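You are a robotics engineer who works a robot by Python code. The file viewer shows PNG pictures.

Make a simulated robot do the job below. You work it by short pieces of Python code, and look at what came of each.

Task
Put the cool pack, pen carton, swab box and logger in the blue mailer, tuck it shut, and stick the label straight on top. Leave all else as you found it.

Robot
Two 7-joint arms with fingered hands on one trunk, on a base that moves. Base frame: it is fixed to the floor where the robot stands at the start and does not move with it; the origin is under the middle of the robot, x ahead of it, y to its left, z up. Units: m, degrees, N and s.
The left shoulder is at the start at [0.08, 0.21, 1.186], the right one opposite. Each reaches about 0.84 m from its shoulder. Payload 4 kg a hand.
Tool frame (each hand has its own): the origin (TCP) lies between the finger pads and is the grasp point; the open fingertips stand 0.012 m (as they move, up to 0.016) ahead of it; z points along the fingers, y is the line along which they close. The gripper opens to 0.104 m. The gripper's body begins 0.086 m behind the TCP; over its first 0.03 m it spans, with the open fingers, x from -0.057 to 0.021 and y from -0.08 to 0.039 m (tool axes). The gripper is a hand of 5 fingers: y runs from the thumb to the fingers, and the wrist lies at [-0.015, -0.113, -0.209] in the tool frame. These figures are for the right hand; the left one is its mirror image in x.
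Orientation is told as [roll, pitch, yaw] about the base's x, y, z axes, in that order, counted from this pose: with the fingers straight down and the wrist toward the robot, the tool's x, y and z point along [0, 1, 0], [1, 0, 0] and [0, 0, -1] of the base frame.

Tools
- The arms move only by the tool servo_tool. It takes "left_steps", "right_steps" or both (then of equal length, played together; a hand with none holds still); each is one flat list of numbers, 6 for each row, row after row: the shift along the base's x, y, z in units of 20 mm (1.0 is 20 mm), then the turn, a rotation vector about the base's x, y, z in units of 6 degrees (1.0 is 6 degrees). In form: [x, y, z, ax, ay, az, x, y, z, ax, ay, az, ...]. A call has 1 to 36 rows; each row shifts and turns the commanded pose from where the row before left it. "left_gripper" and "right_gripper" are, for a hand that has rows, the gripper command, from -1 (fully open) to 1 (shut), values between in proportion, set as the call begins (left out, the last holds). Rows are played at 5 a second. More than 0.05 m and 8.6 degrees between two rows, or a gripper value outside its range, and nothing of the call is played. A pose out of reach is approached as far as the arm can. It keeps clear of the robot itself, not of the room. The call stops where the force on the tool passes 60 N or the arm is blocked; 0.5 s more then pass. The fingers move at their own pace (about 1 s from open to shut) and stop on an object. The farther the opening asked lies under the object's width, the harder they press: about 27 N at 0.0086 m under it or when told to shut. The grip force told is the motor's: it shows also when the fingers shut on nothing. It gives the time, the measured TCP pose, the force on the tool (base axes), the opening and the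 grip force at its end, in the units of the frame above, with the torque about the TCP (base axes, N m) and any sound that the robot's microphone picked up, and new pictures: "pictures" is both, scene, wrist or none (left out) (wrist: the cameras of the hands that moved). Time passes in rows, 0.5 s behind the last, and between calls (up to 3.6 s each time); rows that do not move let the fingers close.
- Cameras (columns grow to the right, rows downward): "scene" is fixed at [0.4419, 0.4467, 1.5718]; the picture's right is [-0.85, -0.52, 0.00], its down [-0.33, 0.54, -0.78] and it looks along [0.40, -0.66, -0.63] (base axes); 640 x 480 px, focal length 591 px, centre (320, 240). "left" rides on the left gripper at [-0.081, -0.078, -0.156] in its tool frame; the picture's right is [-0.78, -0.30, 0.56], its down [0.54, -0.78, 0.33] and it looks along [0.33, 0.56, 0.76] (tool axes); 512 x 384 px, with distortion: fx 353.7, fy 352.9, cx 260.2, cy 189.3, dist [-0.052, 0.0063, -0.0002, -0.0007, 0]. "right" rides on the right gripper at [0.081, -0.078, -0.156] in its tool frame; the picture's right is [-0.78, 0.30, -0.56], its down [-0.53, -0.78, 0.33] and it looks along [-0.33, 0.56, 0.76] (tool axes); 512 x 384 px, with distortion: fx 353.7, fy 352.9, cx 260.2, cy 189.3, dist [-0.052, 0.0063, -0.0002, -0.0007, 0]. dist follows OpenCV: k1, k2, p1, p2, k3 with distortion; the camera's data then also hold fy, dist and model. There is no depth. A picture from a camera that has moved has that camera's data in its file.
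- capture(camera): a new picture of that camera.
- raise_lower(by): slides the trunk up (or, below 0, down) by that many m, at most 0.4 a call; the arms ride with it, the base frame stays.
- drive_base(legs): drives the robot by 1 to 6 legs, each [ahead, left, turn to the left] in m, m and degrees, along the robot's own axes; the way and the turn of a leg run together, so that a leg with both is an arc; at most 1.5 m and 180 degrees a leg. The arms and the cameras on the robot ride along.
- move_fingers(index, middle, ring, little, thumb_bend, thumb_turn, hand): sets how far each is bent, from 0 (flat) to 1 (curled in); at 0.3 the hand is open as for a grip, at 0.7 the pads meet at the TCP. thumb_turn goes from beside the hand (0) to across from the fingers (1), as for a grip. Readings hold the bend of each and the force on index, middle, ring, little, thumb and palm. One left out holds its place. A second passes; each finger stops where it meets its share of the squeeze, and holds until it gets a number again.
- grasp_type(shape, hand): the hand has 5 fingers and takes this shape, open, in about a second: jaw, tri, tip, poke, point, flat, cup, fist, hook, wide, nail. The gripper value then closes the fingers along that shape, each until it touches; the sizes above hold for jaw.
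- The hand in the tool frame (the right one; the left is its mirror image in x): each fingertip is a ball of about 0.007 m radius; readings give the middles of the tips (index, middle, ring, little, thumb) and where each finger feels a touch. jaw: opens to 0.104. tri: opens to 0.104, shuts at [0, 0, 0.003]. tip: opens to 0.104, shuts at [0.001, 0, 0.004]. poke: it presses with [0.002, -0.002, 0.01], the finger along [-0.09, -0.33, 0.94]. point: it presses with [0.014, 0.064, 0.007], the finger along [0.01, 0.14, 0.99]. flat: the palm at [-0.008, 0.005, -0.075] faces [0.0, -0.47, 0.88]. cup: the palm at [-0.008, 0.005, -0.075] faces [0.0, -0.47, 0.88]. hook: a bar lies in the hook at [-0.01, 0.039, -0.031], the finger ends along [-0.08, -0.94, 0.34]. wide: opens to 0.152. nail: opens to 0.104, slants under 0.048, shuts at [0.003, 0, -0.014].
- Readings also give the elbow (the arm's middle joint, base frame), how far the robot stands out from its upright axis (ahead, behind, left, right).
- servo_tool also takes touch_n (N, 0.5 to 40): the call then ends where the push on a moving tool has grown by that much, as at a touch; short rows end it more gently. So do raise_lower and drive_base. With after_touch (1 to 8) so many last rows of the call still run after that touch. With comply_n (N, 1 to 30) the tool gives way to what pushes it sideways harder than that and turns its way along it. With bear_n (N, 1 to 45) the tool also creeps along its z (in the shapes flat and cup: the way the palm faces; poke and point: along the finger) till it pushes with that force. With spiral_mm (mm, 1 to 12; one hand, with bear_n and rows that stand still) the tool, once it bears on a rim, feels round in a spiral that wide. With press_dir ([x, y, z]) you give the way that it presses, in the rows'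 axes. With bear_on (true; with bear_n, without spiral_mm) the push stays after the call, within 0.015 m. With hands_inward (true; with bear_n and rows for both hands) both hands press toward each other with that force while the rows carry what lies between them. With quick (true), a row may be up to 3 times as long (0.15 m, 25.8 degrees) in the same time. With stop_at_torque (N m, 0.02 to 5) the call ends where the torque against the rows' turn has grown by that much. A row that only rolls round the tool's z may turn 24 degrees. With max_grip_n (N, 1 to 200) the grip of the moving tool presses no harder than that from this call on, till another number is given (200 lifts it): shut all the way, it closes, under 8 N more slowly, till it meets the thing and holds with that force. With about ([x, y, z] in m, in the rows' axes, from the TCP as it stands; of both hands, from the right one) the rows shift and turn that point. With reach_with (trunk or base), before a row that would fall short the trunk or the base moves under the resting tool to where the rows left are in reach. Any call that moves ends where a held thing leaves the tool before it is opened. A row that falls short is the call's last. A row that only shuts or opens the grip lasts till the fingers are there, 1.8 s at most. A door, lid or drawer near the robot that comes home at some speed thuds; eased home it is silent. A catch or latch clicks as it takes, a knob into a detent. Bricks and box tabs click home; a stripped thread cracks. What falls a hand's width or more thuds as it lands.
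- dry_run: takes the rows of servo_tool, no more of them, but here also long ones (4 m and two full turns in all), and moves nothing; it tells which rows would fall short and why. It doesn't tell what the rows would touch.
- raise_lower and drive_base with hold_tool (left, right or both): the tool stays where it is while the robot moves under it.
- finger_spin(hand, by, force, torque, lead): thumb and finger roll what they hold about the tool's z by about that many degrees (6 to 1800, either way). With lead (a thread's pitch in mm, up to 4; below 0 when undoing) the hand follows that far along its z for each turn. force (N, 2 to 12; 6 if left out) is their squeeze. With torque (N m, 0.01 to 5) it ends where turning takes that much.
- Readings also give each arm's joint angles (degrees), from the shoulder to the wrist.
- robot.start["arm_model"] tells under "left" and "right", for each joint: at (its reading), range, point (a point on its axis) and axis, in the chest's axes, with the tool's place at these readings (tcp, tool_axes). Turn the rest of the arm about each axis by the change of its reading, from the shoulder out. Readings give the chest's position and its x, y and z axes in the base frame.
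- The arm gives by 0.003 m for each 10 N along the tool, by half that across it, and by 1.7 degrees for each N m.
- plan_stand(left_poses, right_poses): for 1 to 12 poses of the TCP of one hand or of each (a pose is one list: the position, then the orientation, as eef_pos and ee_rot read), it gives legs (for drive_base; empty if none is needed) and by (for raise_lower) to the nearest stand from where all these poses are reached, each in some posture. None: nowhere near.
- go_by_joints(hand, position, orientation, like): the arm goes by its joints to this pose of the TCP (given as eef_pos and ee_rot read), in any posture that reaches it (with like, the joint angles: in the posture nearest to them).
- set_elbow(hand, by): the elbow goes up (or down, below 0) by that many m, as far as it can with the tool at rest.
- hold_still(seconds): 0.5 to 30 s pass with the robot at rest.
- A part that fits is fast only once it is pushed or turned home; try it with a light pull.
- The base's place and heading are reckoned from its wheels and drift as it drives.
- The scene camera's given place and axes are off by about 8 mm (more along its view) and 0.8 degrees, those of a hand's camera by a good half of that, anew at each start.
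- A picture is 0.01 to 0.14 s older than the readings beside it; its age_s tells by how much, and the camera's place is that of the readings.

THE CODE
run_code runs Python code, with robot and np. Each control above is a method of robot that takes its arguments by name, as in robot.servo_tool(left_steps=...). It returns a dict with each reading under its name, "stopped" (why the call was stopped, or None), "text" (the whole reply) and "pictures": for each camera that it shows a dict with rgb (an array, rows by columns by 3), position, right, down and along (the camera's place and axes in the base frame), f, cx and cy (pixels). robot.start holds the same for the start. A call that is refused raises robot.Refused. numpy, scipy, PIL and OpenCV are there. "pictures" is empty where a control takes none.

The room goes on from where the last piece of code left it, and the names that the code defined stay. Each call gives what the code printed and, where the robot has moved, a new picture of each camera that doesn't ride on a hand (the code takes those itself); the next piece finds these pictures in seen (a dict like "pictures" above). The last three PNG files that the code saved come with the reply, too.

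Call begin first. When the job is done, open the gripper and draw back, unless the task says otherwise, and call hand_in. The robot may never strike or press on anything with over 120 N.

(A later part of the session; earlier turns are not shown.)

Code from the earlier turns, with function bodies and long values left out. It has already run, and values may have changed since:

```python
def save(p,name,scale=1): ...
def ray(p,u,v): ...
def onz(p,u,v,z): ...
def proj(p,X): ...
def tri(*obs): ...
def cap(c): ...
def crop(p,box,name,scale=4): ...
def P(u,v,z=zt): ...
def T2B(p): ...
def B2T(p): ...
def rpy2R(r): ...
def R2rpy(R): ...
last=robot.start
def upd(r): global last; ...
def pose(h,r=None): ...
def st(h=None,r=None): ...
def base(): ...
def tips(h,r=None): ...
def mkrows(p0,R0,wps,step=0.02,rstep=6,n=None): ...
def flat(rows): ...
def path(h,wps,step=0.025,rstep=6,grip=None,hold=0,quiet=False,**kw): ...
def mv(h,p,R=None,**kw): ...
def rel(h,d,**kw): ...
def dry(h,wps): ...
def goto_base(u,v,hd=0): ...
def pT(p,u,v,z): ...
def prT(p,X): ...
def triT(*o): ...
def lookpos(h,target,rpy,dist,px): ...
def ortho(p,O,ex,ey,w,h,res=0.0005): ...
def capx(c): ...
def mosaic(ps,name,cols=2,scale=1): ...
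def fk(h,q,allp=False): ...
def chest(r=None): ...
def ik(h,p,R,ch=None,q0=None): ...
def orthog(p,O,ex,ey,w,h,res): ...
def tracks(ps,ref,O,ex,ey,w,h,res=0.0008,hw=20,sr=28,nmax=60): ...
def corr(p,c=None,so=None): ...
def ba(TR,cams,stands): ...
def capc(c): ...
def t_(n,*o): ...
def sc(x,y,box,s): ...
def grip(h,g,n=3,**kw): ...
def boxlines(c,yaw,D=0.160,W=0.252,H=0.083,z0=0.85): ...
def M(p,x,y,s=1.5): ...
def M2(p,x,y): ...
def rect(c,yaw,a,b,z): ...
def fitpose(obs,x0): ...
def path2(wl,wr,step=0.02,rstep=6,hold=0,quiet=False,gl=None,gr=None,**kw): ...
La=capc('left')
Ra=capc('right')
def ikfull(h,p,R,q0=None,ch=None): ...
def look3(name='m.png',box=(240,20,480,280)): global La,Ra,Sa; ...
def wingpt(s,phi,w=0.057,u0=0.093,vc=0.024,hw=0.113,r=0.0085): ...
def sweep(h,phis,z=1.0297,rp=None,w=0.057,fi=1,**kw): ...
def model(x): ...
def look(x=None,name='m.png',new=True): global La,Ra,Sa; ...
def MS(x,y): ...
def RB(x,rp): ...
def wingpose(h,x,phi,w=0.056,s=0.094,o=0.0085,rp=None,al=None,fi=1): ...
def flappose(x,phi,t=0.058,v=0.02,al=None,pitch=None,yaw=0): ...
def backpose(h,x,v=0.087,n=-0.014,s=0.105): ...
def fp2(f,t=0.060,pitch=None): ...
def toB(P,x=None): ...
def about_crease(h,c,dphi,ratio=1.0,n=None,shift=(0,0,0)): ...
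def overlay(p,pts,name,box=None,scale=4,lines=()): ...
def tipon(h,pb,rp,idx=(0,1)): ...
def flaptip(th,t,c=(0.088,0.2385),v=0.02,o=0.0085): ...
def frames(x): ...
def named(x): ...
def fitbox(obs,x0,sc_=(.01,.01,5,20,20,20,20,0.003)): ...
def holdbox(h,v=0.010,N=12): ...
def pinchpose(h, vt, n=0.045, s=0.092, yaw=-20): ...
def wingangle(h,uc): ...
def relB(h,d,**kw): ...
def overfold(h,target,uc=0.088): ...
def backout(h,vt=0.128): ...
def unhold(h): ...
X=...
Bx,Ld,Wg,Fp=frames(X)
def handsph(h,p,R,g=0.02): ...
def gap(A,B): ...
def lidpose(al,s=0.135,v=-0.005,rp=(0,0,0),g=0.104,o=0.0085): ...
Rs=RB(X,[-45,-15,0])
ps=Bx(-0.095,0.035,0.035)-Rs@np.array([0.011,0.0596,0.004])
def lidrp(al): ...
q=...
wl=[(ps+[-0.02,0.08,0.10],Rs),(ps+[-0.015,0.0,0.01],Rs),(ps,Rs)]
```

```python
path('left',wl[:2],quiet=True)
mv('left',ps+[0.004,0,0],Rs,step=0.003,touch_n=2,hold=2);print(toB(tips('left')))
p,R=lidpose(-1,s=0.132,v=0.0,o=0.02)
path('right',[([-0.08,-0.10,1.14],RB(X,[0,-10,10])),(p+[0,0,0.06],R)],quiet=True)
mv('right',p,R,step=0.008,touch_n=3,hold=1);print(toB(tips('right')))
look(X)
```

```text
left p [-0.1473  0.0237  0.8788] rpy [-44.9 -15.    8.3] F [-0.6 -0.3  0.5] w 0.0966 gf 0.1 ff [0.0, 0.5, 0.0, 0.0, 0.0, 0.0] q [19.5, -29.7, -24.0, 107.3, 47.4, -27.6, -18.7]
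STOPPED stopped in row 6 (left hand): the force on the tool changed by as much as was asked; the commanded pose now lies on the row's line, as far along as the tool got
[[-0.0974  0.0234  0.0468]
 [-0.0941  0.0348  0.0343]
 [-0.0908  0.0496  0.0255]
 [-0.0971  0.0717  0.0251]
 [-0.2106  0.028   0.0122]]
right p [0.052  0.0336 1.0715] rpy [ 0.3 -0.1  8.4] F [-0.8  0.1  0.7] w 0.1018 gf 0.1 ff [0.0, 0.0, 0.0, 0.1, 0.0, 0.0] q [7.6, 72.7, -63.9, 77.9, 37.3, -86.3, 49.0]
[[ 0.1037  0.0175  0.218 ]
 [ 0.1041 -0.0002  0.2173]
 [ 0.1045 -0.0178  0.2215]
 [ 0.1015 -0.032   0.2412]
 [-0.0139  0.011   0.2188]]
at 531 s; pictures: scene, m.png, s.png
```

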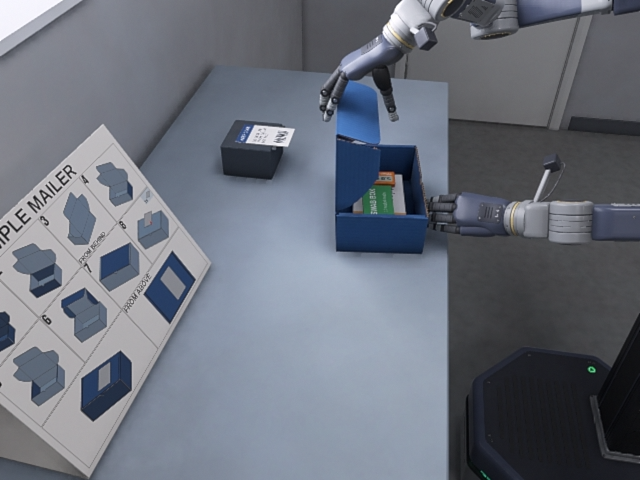

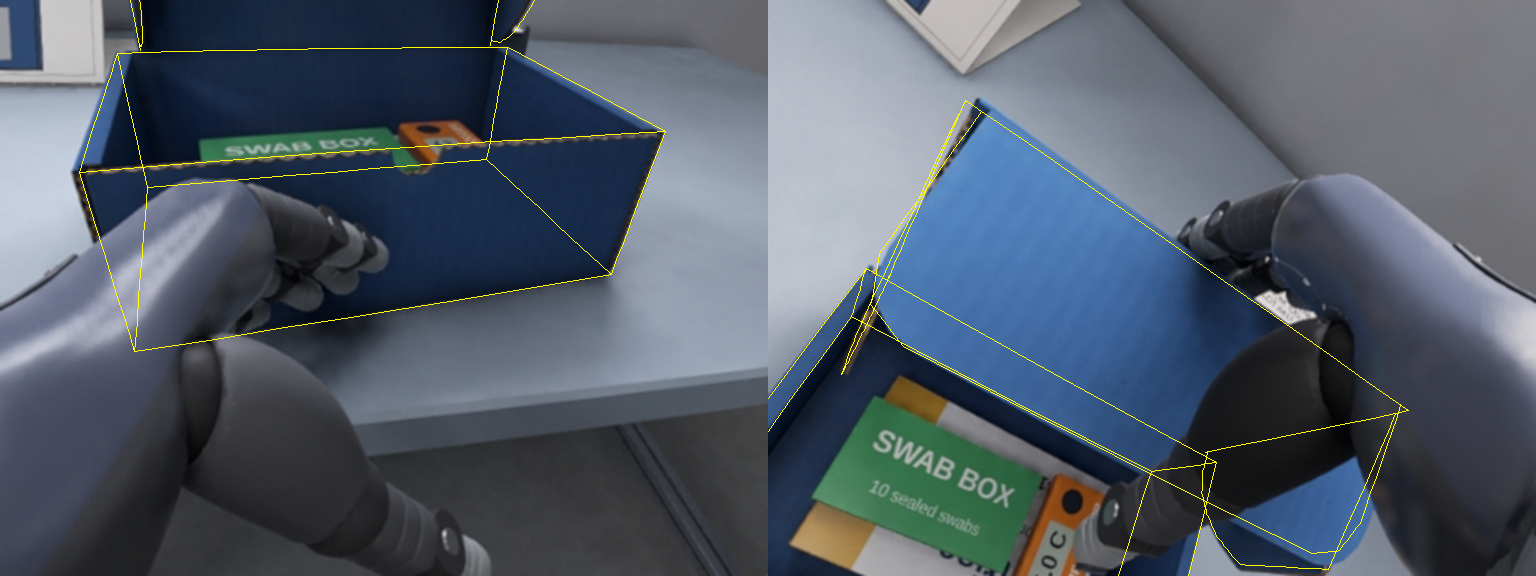

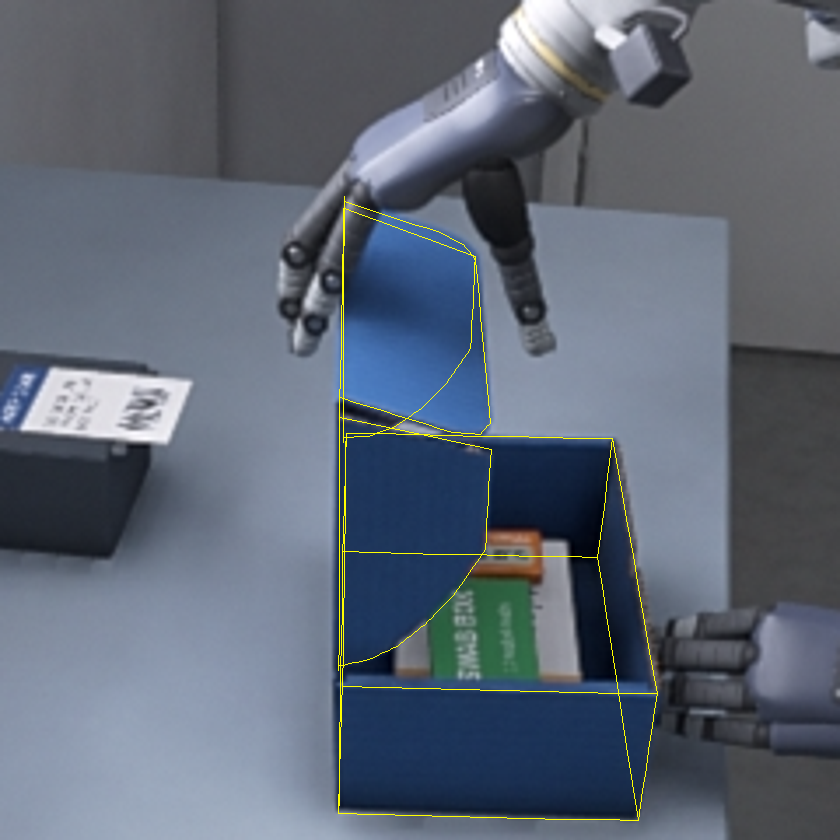

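```python
X[7]=0.001
path('right',[lidpose(al,s=0.132,v=0.0,rp=lidrp(al)) for al in range(0,36,3)],step=0.006,touch_n=6,hold=3);st('left')
x=X.copy();x[3]=33;look(x)
```

```text
right p [-0.0377  0.0144  1.0541] rpy [ 0.1  0.2 14.2] F [ 2.5  0.7 -0.1] w 0.1015 gf 0.1 ff [2.1, 0.0, 0.0, 0.0, 0.0, 0.1] q [16.7, 65.0, -67.8, 100.5, 36.1, -92.9, 51.7]
left p [-0.1468  0.0256  0.8792] rpy [-45.1 -14.9   8.3] F [-1.1 -0.9 -1. ] w 0.0968 gf 0.0 ff [0.0, 1.4, 0.1, 0.1, 0.1, 0.1] q [19.3, -29.8, -23.8, 107.2, 47.8, -27.4, -19.1]
at 539 s; pictures: scene, m.png, s.png
```

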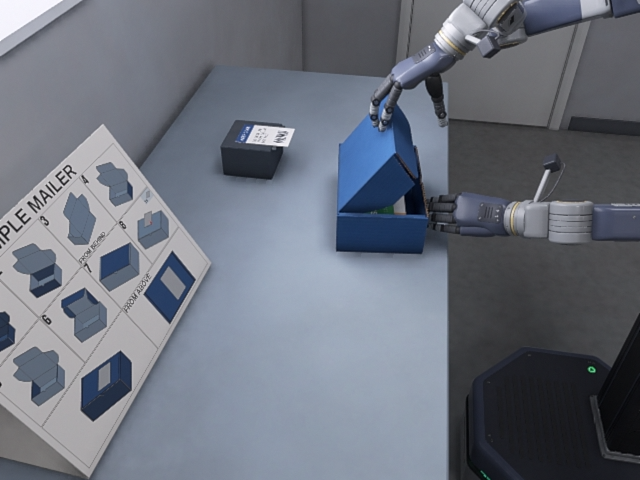

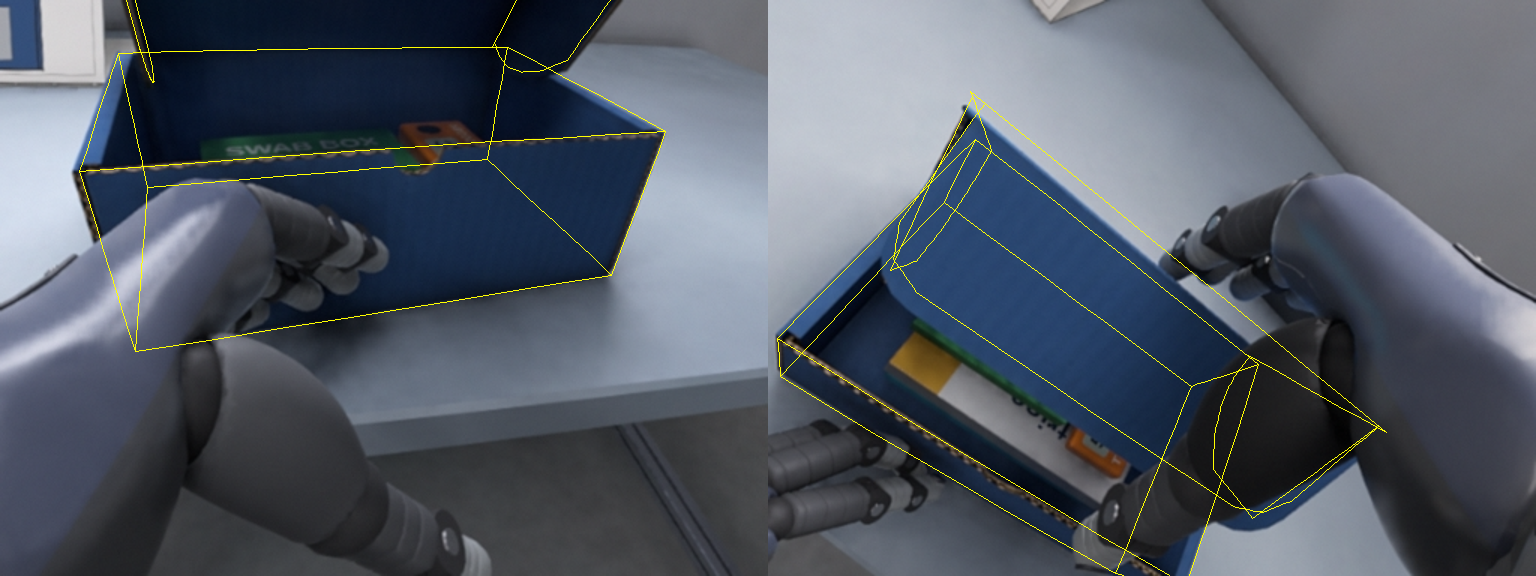

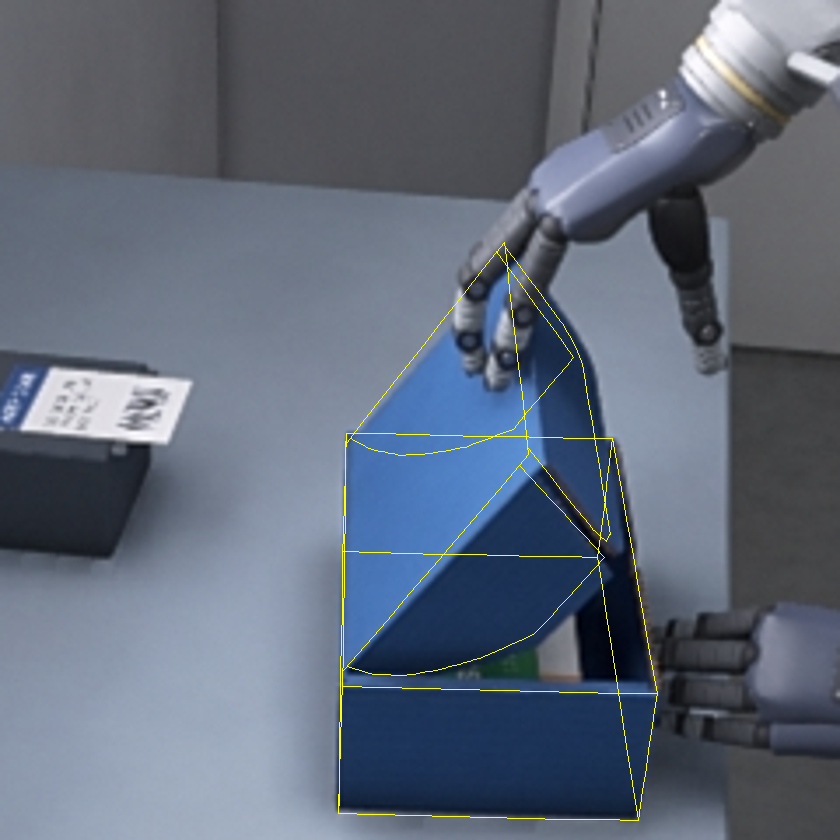

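```python
path('right',[lidpose(al,s=0.130,v=0.0,rp=lidrp(al)) for al in range(36,58,3)],step=0.006,touch_n=5,hold=3);st('left')
x[3]=60;look(x)
```

```text
right p [-0.075  -0.0028  1.0191] rpy [ 0.1 -0.4 24.7] F [ 1.8 -0.8  2. ] w 0.1011 gf 0.1 ff [1.5, 0.0, 0.0, 0.0, 0.0, 0.1] q [27.0, 58.1, -74.6, 109.3, 36.1, -85.9, 42.6]
left p [-0.1468  0.0254  0.8794] rpy [-45.1 -14.9   8.2] F [-0.   0.2 -0.8] w 0.0968 gf 0.0 ff [0.0, 0.8, 0.1, 0.0, 0.1, 0.0] q [19.4, -29.8, -23.9, 107.3, 47.6, -27.5, -18.9]
at 545 s; pictures: scene, m.png, s.png
```

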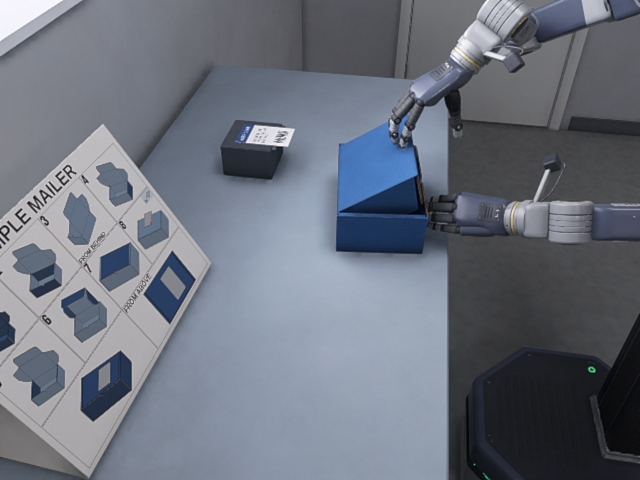

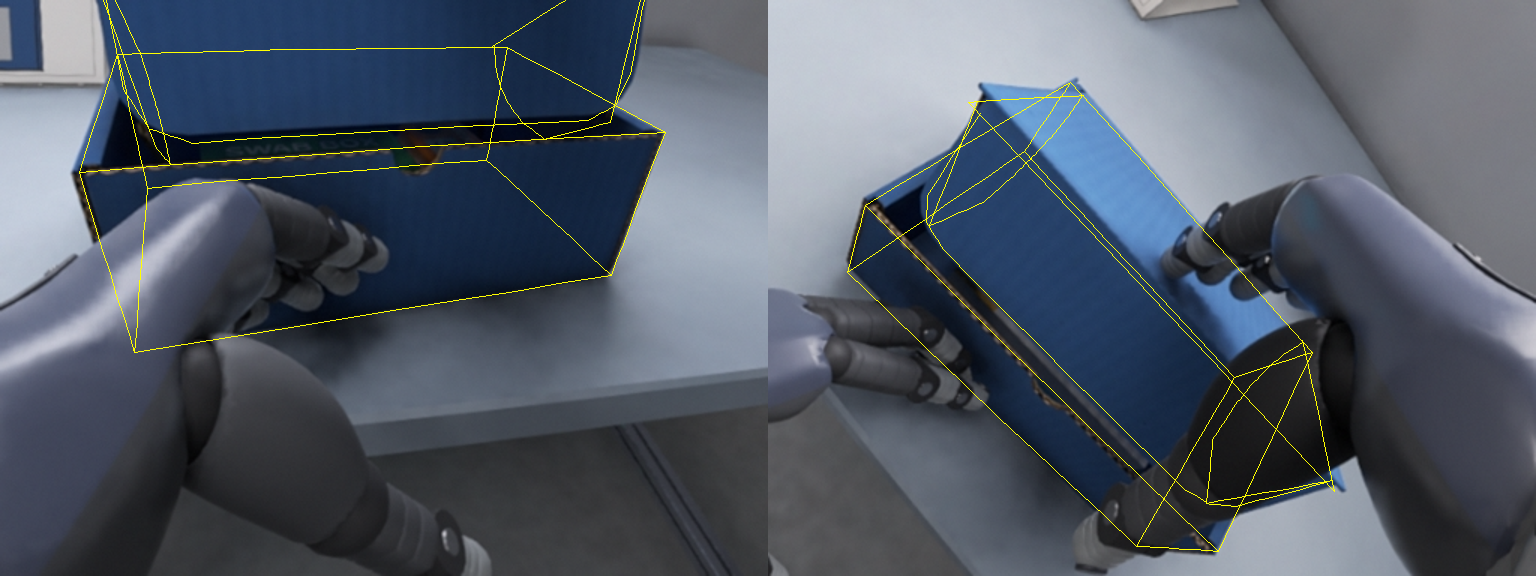

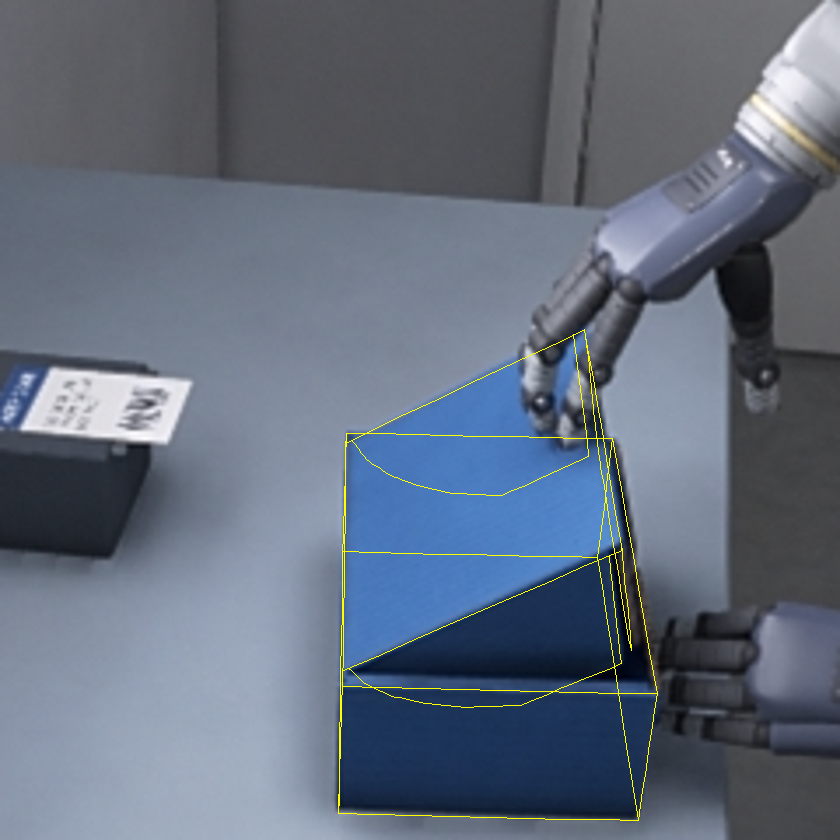

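```python
r=path('right',[lidpose(al,s=0.130,v=0.0,rp=lidrp(al)) for al in range(60,81,2)],step=0.004,touch_n=4,hold=3);st('left')
x[3]=81;look(x)
```

```text
right p [-0.092  -0.0139  0.9701] rpy [-0.3  0.2 34.4] F [-0.1 -1.   1.1] w 0.1027 gf 0.1 ff [1.0, 0.0, 0.1, 0.0, 0.1, 0.0] q [36.6, 52.3, -83.6, 110.5, 36.3, -75.8, 31.0]
left p [-0.1468  0.0252  0.8793] rpy [-45.1 -14.9   8.2] F [-0.2 -0.  -0.3] w 0.0968 gf 0.1 ff [0.0, 0.6, 0.0, 0.0, 0.0, 0.0] q [19.5, -29.8, -23.9, 107.4, 47.4, -27.6, -18.7]
at 552 s; pictures: scene, m.png, s.png
```

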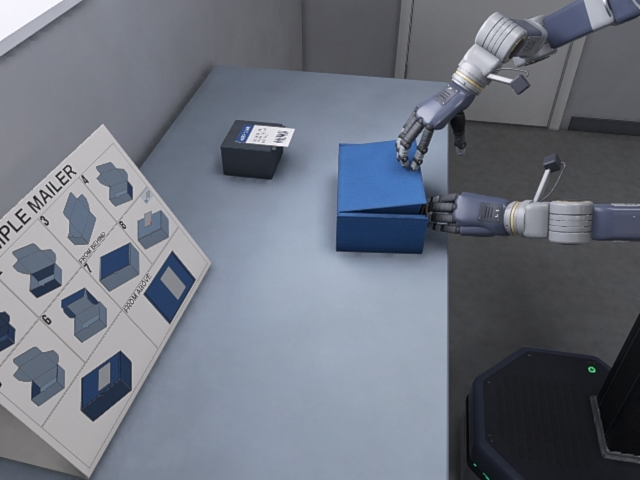

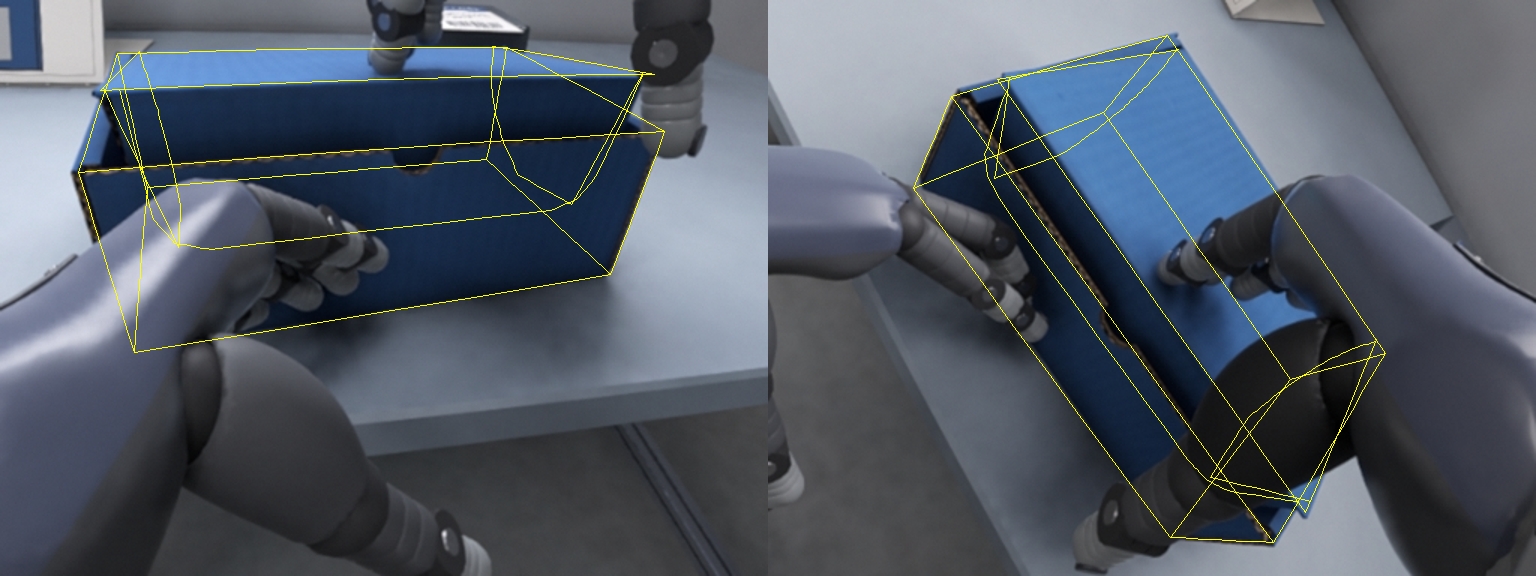

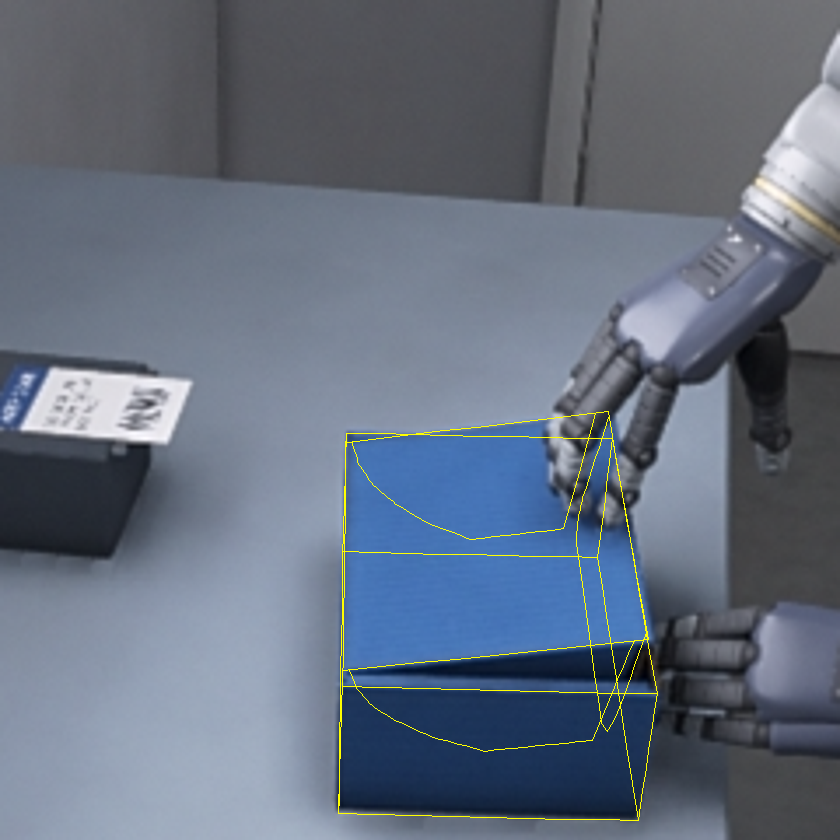

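```python
def snd(r): print([l for l in r['text'].split('\n') if 'sound' in l.lower() or 'click' in l.lower() or 'heard' in l.lower()])
r=path('right',[lidpose(al,s=0.130,v=0.0,rp=lidrp(min(al,90))) for al in np.arange(81,93.1,0.75)],step=0.002,touch_n=5,hold=3);st('left');snd(r)
print(toB(tips('right')))
x[3]=90;look(x)
```

```text
right p [-0.096  -0.0188  0.9417] rpy [-0.1 -0.1 38.3] F [0.7 0.1 1.8] w 0.101 gf 0.1 ff [0.1, 1.3, 0.0, 0.0, 0.1, 0.1] q [41.6, 49.8, -89.1, 108.9, 36.3, -68.8, 25.1]
left p [-0.1469  0.0254  0.8793] rpy [-45.1 -14.9   8.3] F [-1.9  0.3  0.1] w 0.0968 gf 0.0 ff [0.0, 0.8, 0.0, 0.0, 0.0, 0.1] q [19.5, -29.7, -23.9, 107.3, 47.5, -27.6, -18.8]
[]
[[-0.0616  0.0151  0.0898]
 [-0.0524  0.0002  0.0876]
 [-0.0433 -0.0148  0.0919]
 [-0.0389 -0.0285  0.1117]
 [-0.1602 -0.0489  0.089 ]]
at 559 s; pictures: scene, m.png, s.png
```

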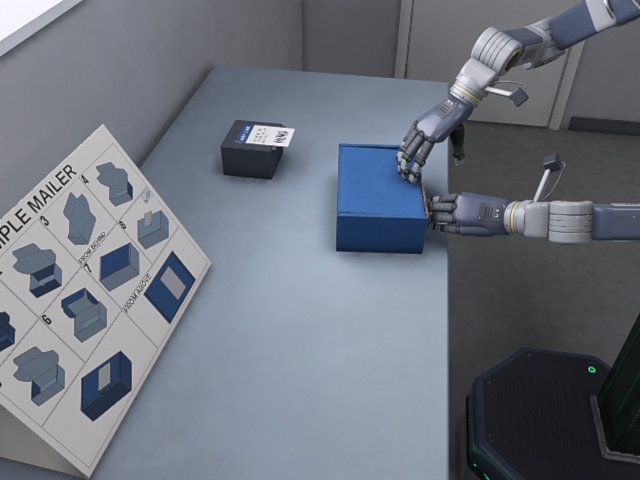

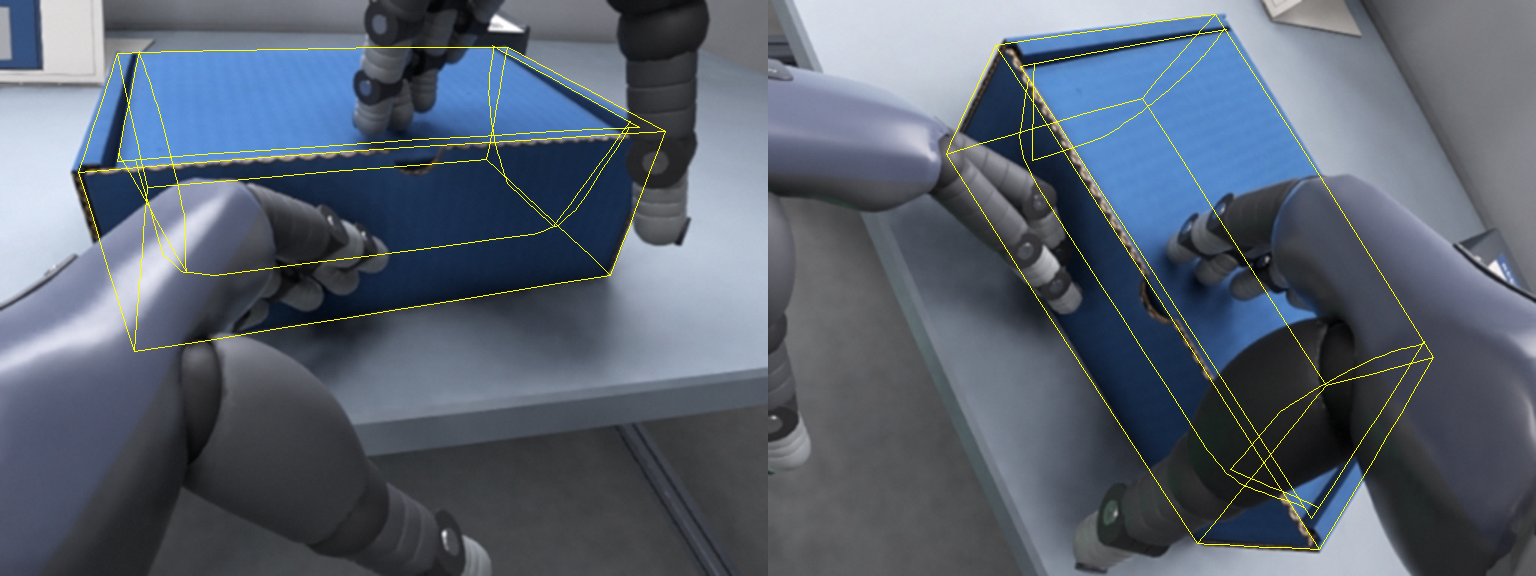

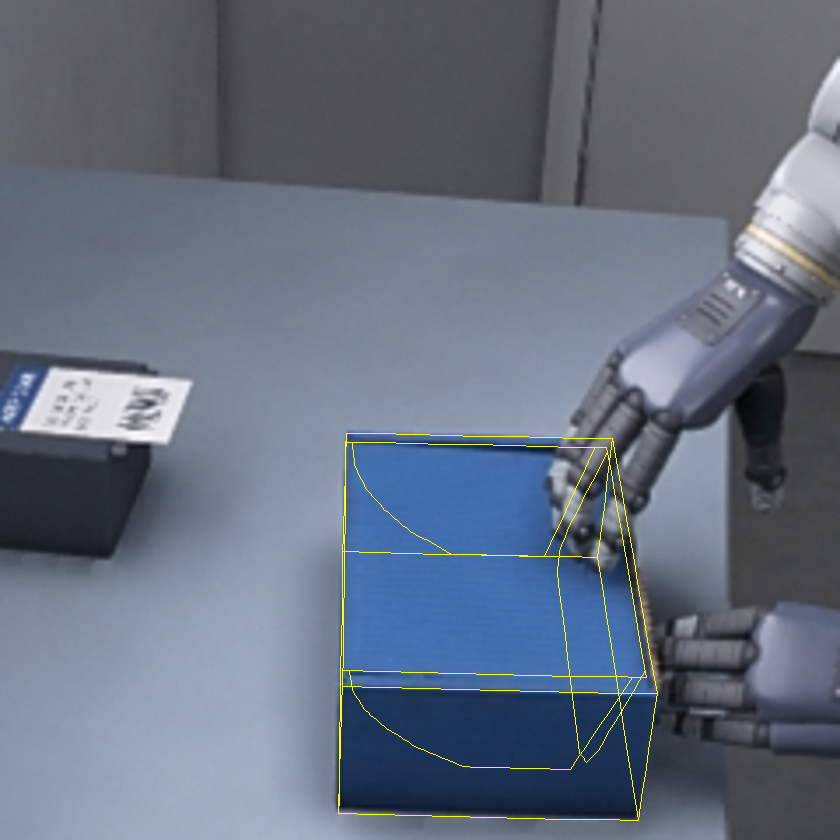

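```python
for k in range(3):
    r=rel('right',[0,0,0.007],step=0.002,hold=3);snd(r);print(toB(tips('right'))[1])
look(None)
```

```text
right p [-0.0957 -0.018   0.9489] rpy [-0.1 -0.1 38.3] F [0.6 0.9 1. ] w 0.101 gf 0.1 ff [0.0, 0.5, 0.0, 0.1, 0.0, 0.0] q [40.9, 50.6, -87.8, 109.3, 37.2, -69.8, 25.3]
[]
[-0.052   0.0009  0.0948]
right p [-0.095  -0.0199  0.9558] rpy [-0.1 -0.1 38.3] F [-0.3  1.1  0.9] w 0.1009 gf 0.1 ff [0.0, 0.5, 0.1, 0.0, 0.0, 0.0] q [40.5, 51.3, -86.9, 109.9, 38.0, -70.8, 25.5]
[]
[-0.052  -0.0003  0.1018]
right p [-0.096  -0.0185  0.9646] rpy [-0.1 -0.1 38.3] F [ 0.9 -0.4  0.3] w 0.1008 gf 0.1 ff [0.0, 0.5, 0.0, 0.1, 0.0, 0.1] q [40.0, 52.0, -85.7, 110.5, 38.9, -72.0, 25.7]
[]
[-0.0519  0.0007  0.1107]
at 566 s; pictures: scene, m.png, s.png
```

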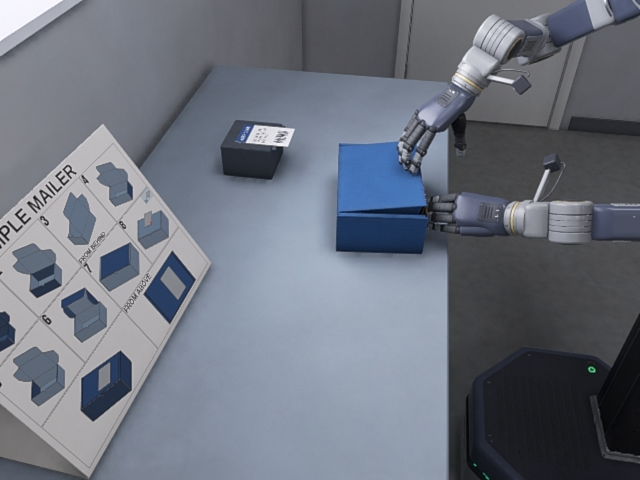

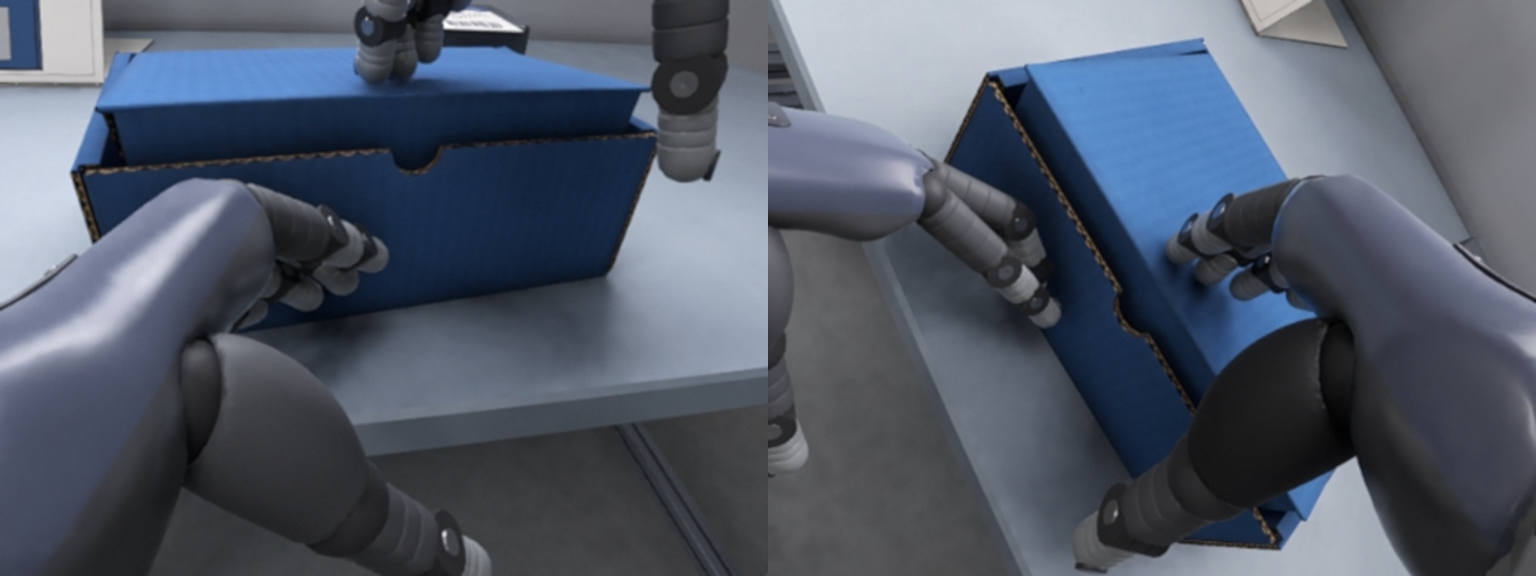

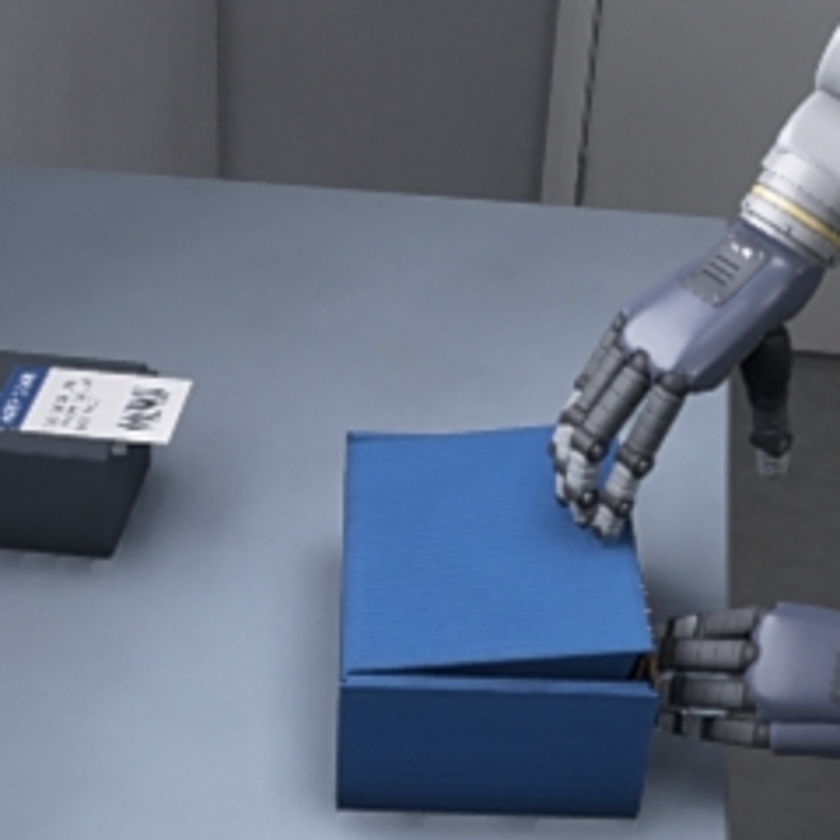

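```python
r=rel('right',[0,0,-0.022],step=0.003,touch_n=5,quiet=True);snd(r)
for k in range(6):
    r=rel('right',[0,0,-0.002],step=0.001,touch_n=5,hold=2,quiet=True);snd(r);print(toB(tips('right'))[1],last['right_finger forces'],last['right_contact_force'])
    if r['stopped'] or sum(last['right_finger forces'])>6: break
look(None)
```

```text
[]
[]
[-0.0514  0.0012  0.0881] [0.0, 2.4, 0.0, 0.1, 0.0, 0.1] [0.4, -1.2, 2.0]
[]
[-0.0522  0.0009  0.088 ] [0.0, 6.7, 0.0, 0.1, 0.0, 0.0] [-0.5, -1.5, 6.3]
at 572 s; pictures: scene, m.png, s.png
```

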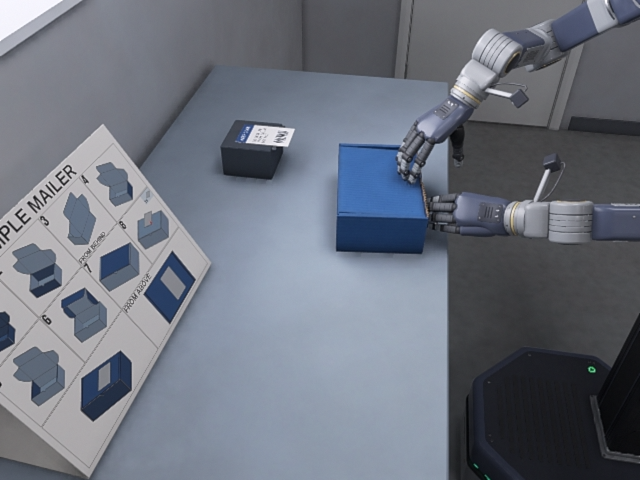

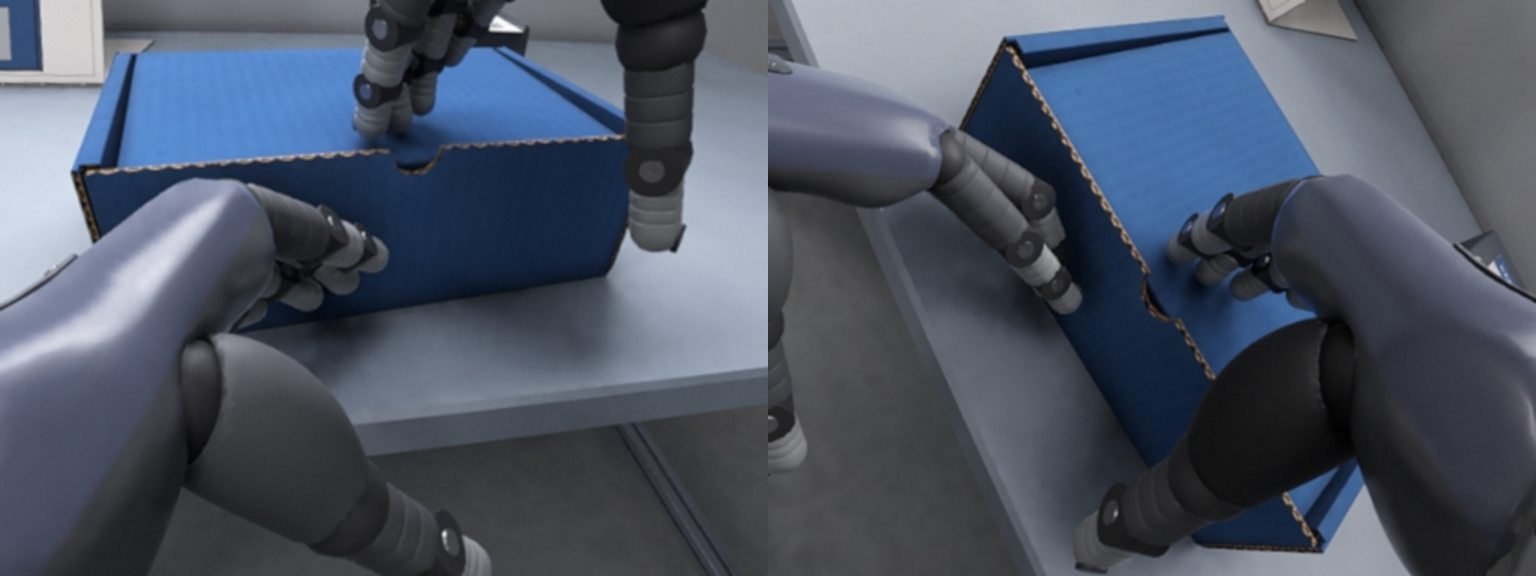

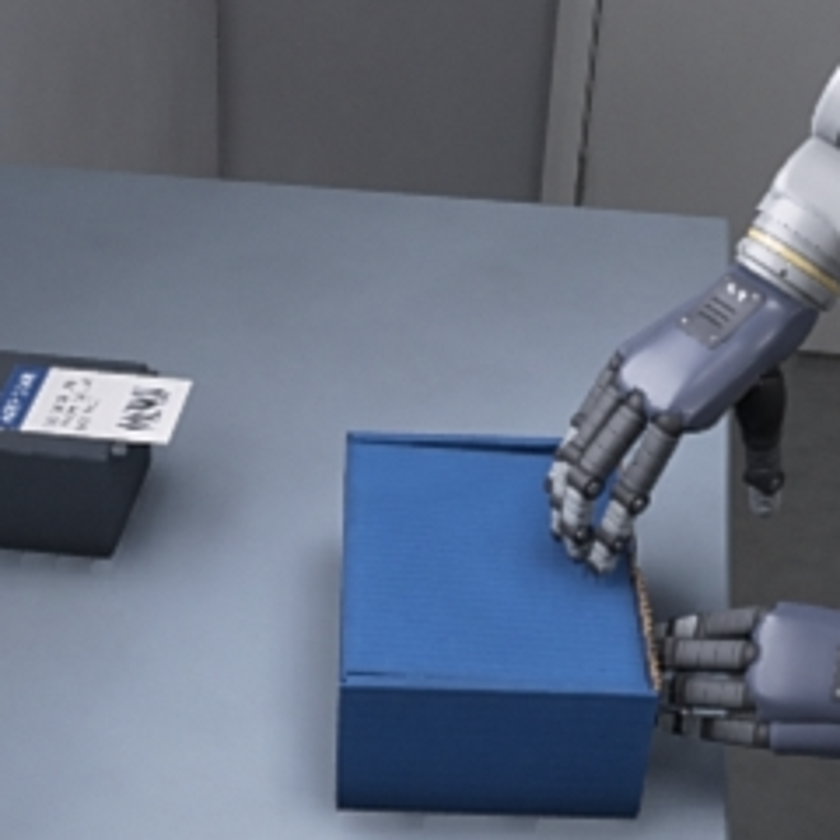

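```python
r=upd(robot.hold_still(seconds=30));st();snd(r)
for k in range(3):
    r=rel('right',[0,0,0.005],step=0.002,hold=3,quiet=True);snd(r);print(toB(tips('right'))[1],last['right_finger forces'])
```

```text
left p [-0.1458  0.0245  0.8787] rpy [-45.1 -14.9   8.2] F [-0.8 -0.2 -0.3] w 0.0964 gf 0.0 ff [0.0, 0.1, 0.0, 0.0, 0.0, 0.1] q [19.5, -29.6, -23.9, 107.2, 47.5, -27.7, -18.7]
right p [-0.0957 -0.0185  0.9407] rpy [ 0.  -0.8 38.3] F [-1.1 -0.3  6.2] w 0.101 gf 0.1 ff [0.1, 6.4, 0.0, 0.0, 0.0, 0.1] q [42.4, 48.7, -89.4, 108.9, 35.2, -67.9, 24.2]
[]
[]
[-0.0506  0.0005  0.0896] [0.0, 0.6, 0.0, 0.0, 0.0, 0.0]
[]
[-0.0512  0.0005  0.0928] [0.0, 0.9, 0.0, 0.0, 0.0, 0.0]
[]
[-0.0518 -0.0004  0.0995] [0.0, 0.8, 0.1, 0.0, 0.1, 0.0]
at 608 s; pictures: scene
```

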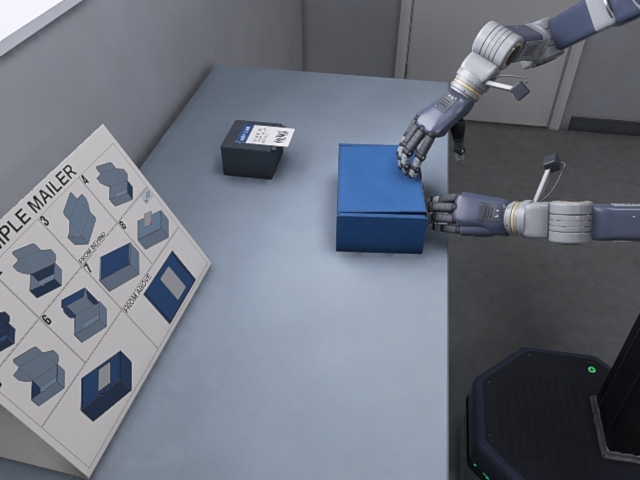

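```python
for als in ([84,80,76,72],[68,64,60],[56,52,48],[44,40]):
    path('right',[lidpose(al,s=0.130,v=0.0,rp=lidrp(al)) for al in als],step=0.005,hold=2,quiet=True);print(als[-1],last['right_finger forces'])
look(None)
```

```text
72 [0.0, 0.0, 0.0, 0.0, 0.0, 0.0]
60 [0.0, 0.0, 0.1, 0.0, 0.0, 0.0]
48 [0.0, 0.0, 0.0, 0.0, 0.0, 0.0]
40 [0.0, 0.0, 0.0, 0.0, 0.0, 0.0]
at 618 s; pictures: scene, m.png, s.png
```

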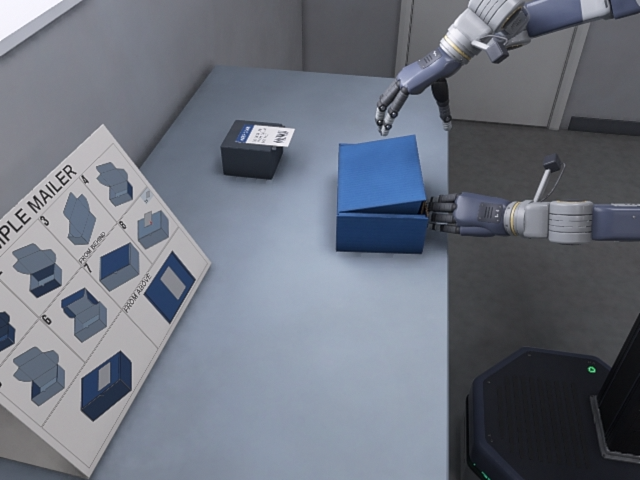

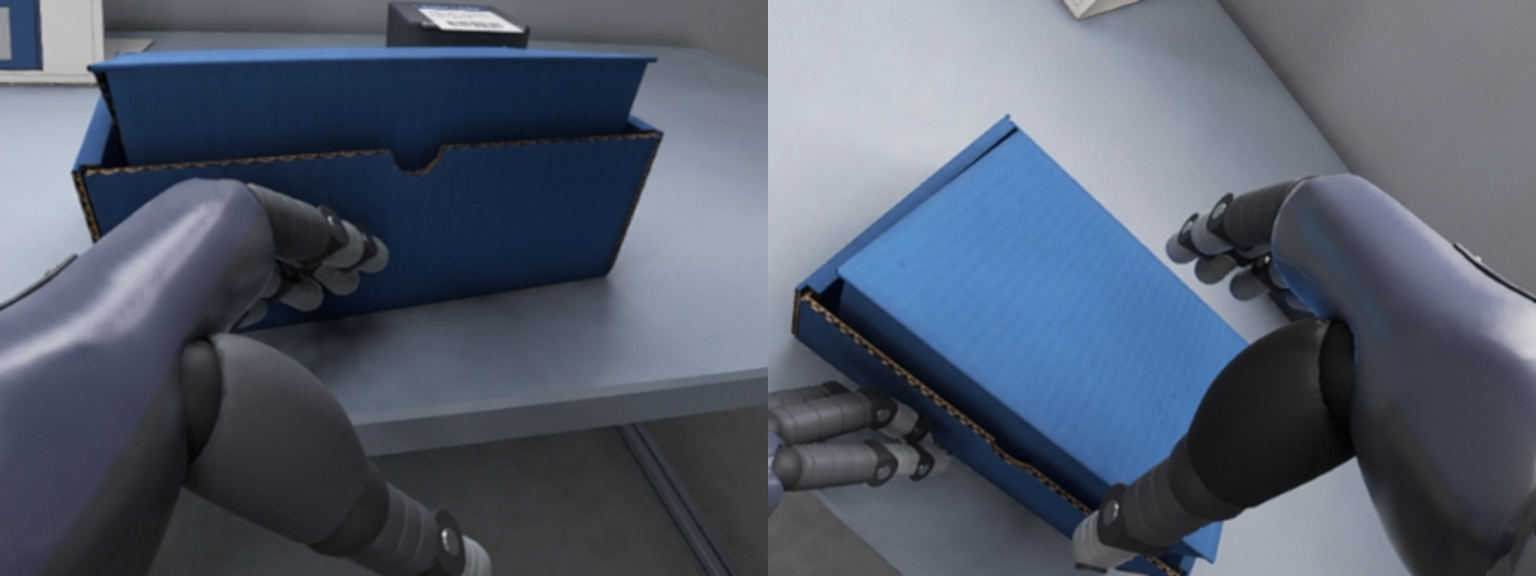

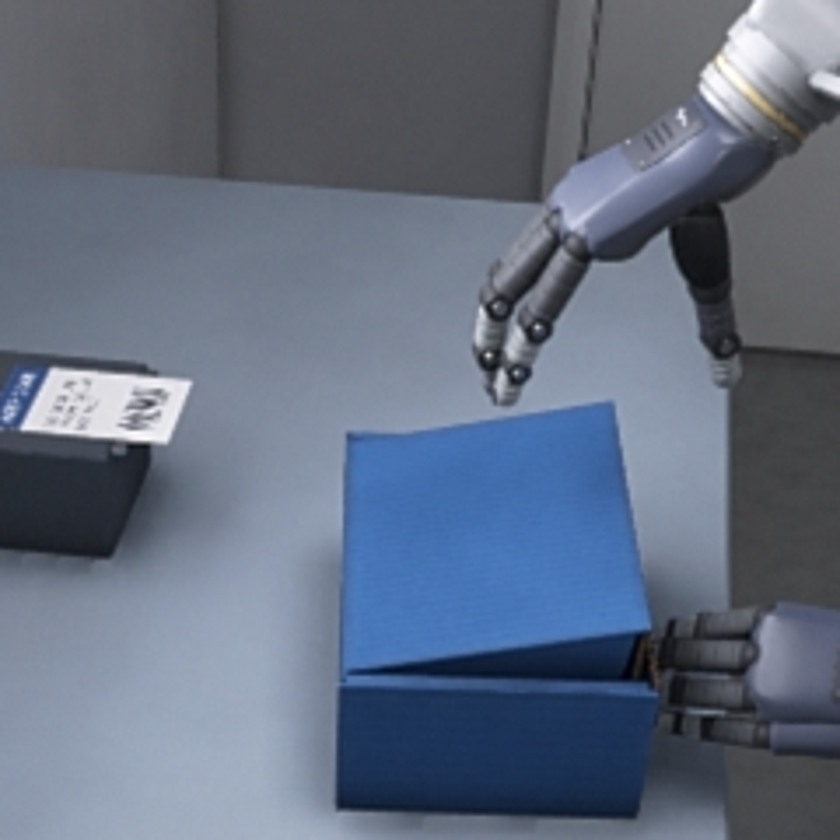

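```python
X[3]=79;X[7]=0.0
Bx,Ld,Wg,Fp=frames(X)
Rk=RB(X,[-60,0,-30])
def backstop(u=0.089,v=0.088,z=0.047): return Bx(u,v,z)-Rk@np.array([0.011,0.0596,0.004]),Rk
print(ikfull('left',*backstop(),[20,50,-20,50,90,-90,0]));print(toB(backstop()[0]+np.array(last['left_fingertips'])@Rk.T))
wl=[(pose('left')[0]+[-0.02,0.02,0.03],Rs),([-0.12,0.22,0.97],RB(X,[-50,-10,-15])),backstop(0.105,0.19,0.075),backstop(0.105,0.10,0.05)]
r=dry('left',wl)
if 'every row' in r['text']:
    path('left',wl,step=0.018)
    mv('left',*backstop(0.100),step=0.004,touch_n=3,hold=1);print(toB(tips('left')))
look(X)
```

```text
(array([ 26.,  38., -22.,  47.,  81., -79., -22.]), 0.0, 'elbow', array([-0.303,  0.305,  1.02 ]), 'wrist', array([-0.006,  0.351,  1.003]))
[[ 0.0848  0.082   0.0629]
 [ 0.0884  0.0886  0.0467]
 [ 0.0953  0.0984  0.0345]
 [ 0.1031  0.1206  0.0302]
 [-0.0156  0.1437  0.0578]]
every row is in reach
left fingertips at the last pose, as now bent (base frame): [[0.893, -0.29, 0.915], [0.893, -0.282, 0.9], [0.894, -0.27, 0.887], [0.89, -0.247, 0.883], [0.775, -0.286, 0.91]]
left p [0.0408 0.1494 0.9114] rpy [-60.2  -0.3 -21.6] F [ 0.4 -0.3 -0.1] w 0.0966 gf 0.0 ff [0.0, 0.1, 0.1, 0.0, 0.1, 0.1] q [13.4, 40.4, 10.5, 42.1, 60.0, -87.5, -27.0]
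left p [0.0407 0.1383 0.9078] rpy [-59.8   0.5 -21.7] F [-0.1 -0.4 -0.3] w 0.0966 gf 0.0 ff [0.1, 0.0, 0.1, 0.0, 0.1, 0.1] q [12.0, 39.5, 10.3, 43.3, 59.8, -86.5, -25.8]
[[ 0.0974  0.0818  0.0616]
 [ 0.1009  0.0885  0.0454]
 [ 0.1077  0.0985  0.0333]
 [ 0.1155  0.1206  0.0291]
 [-0.003   0.1435  0.0576]]
at 627 s; pictures: scene, m.png, s.png
```

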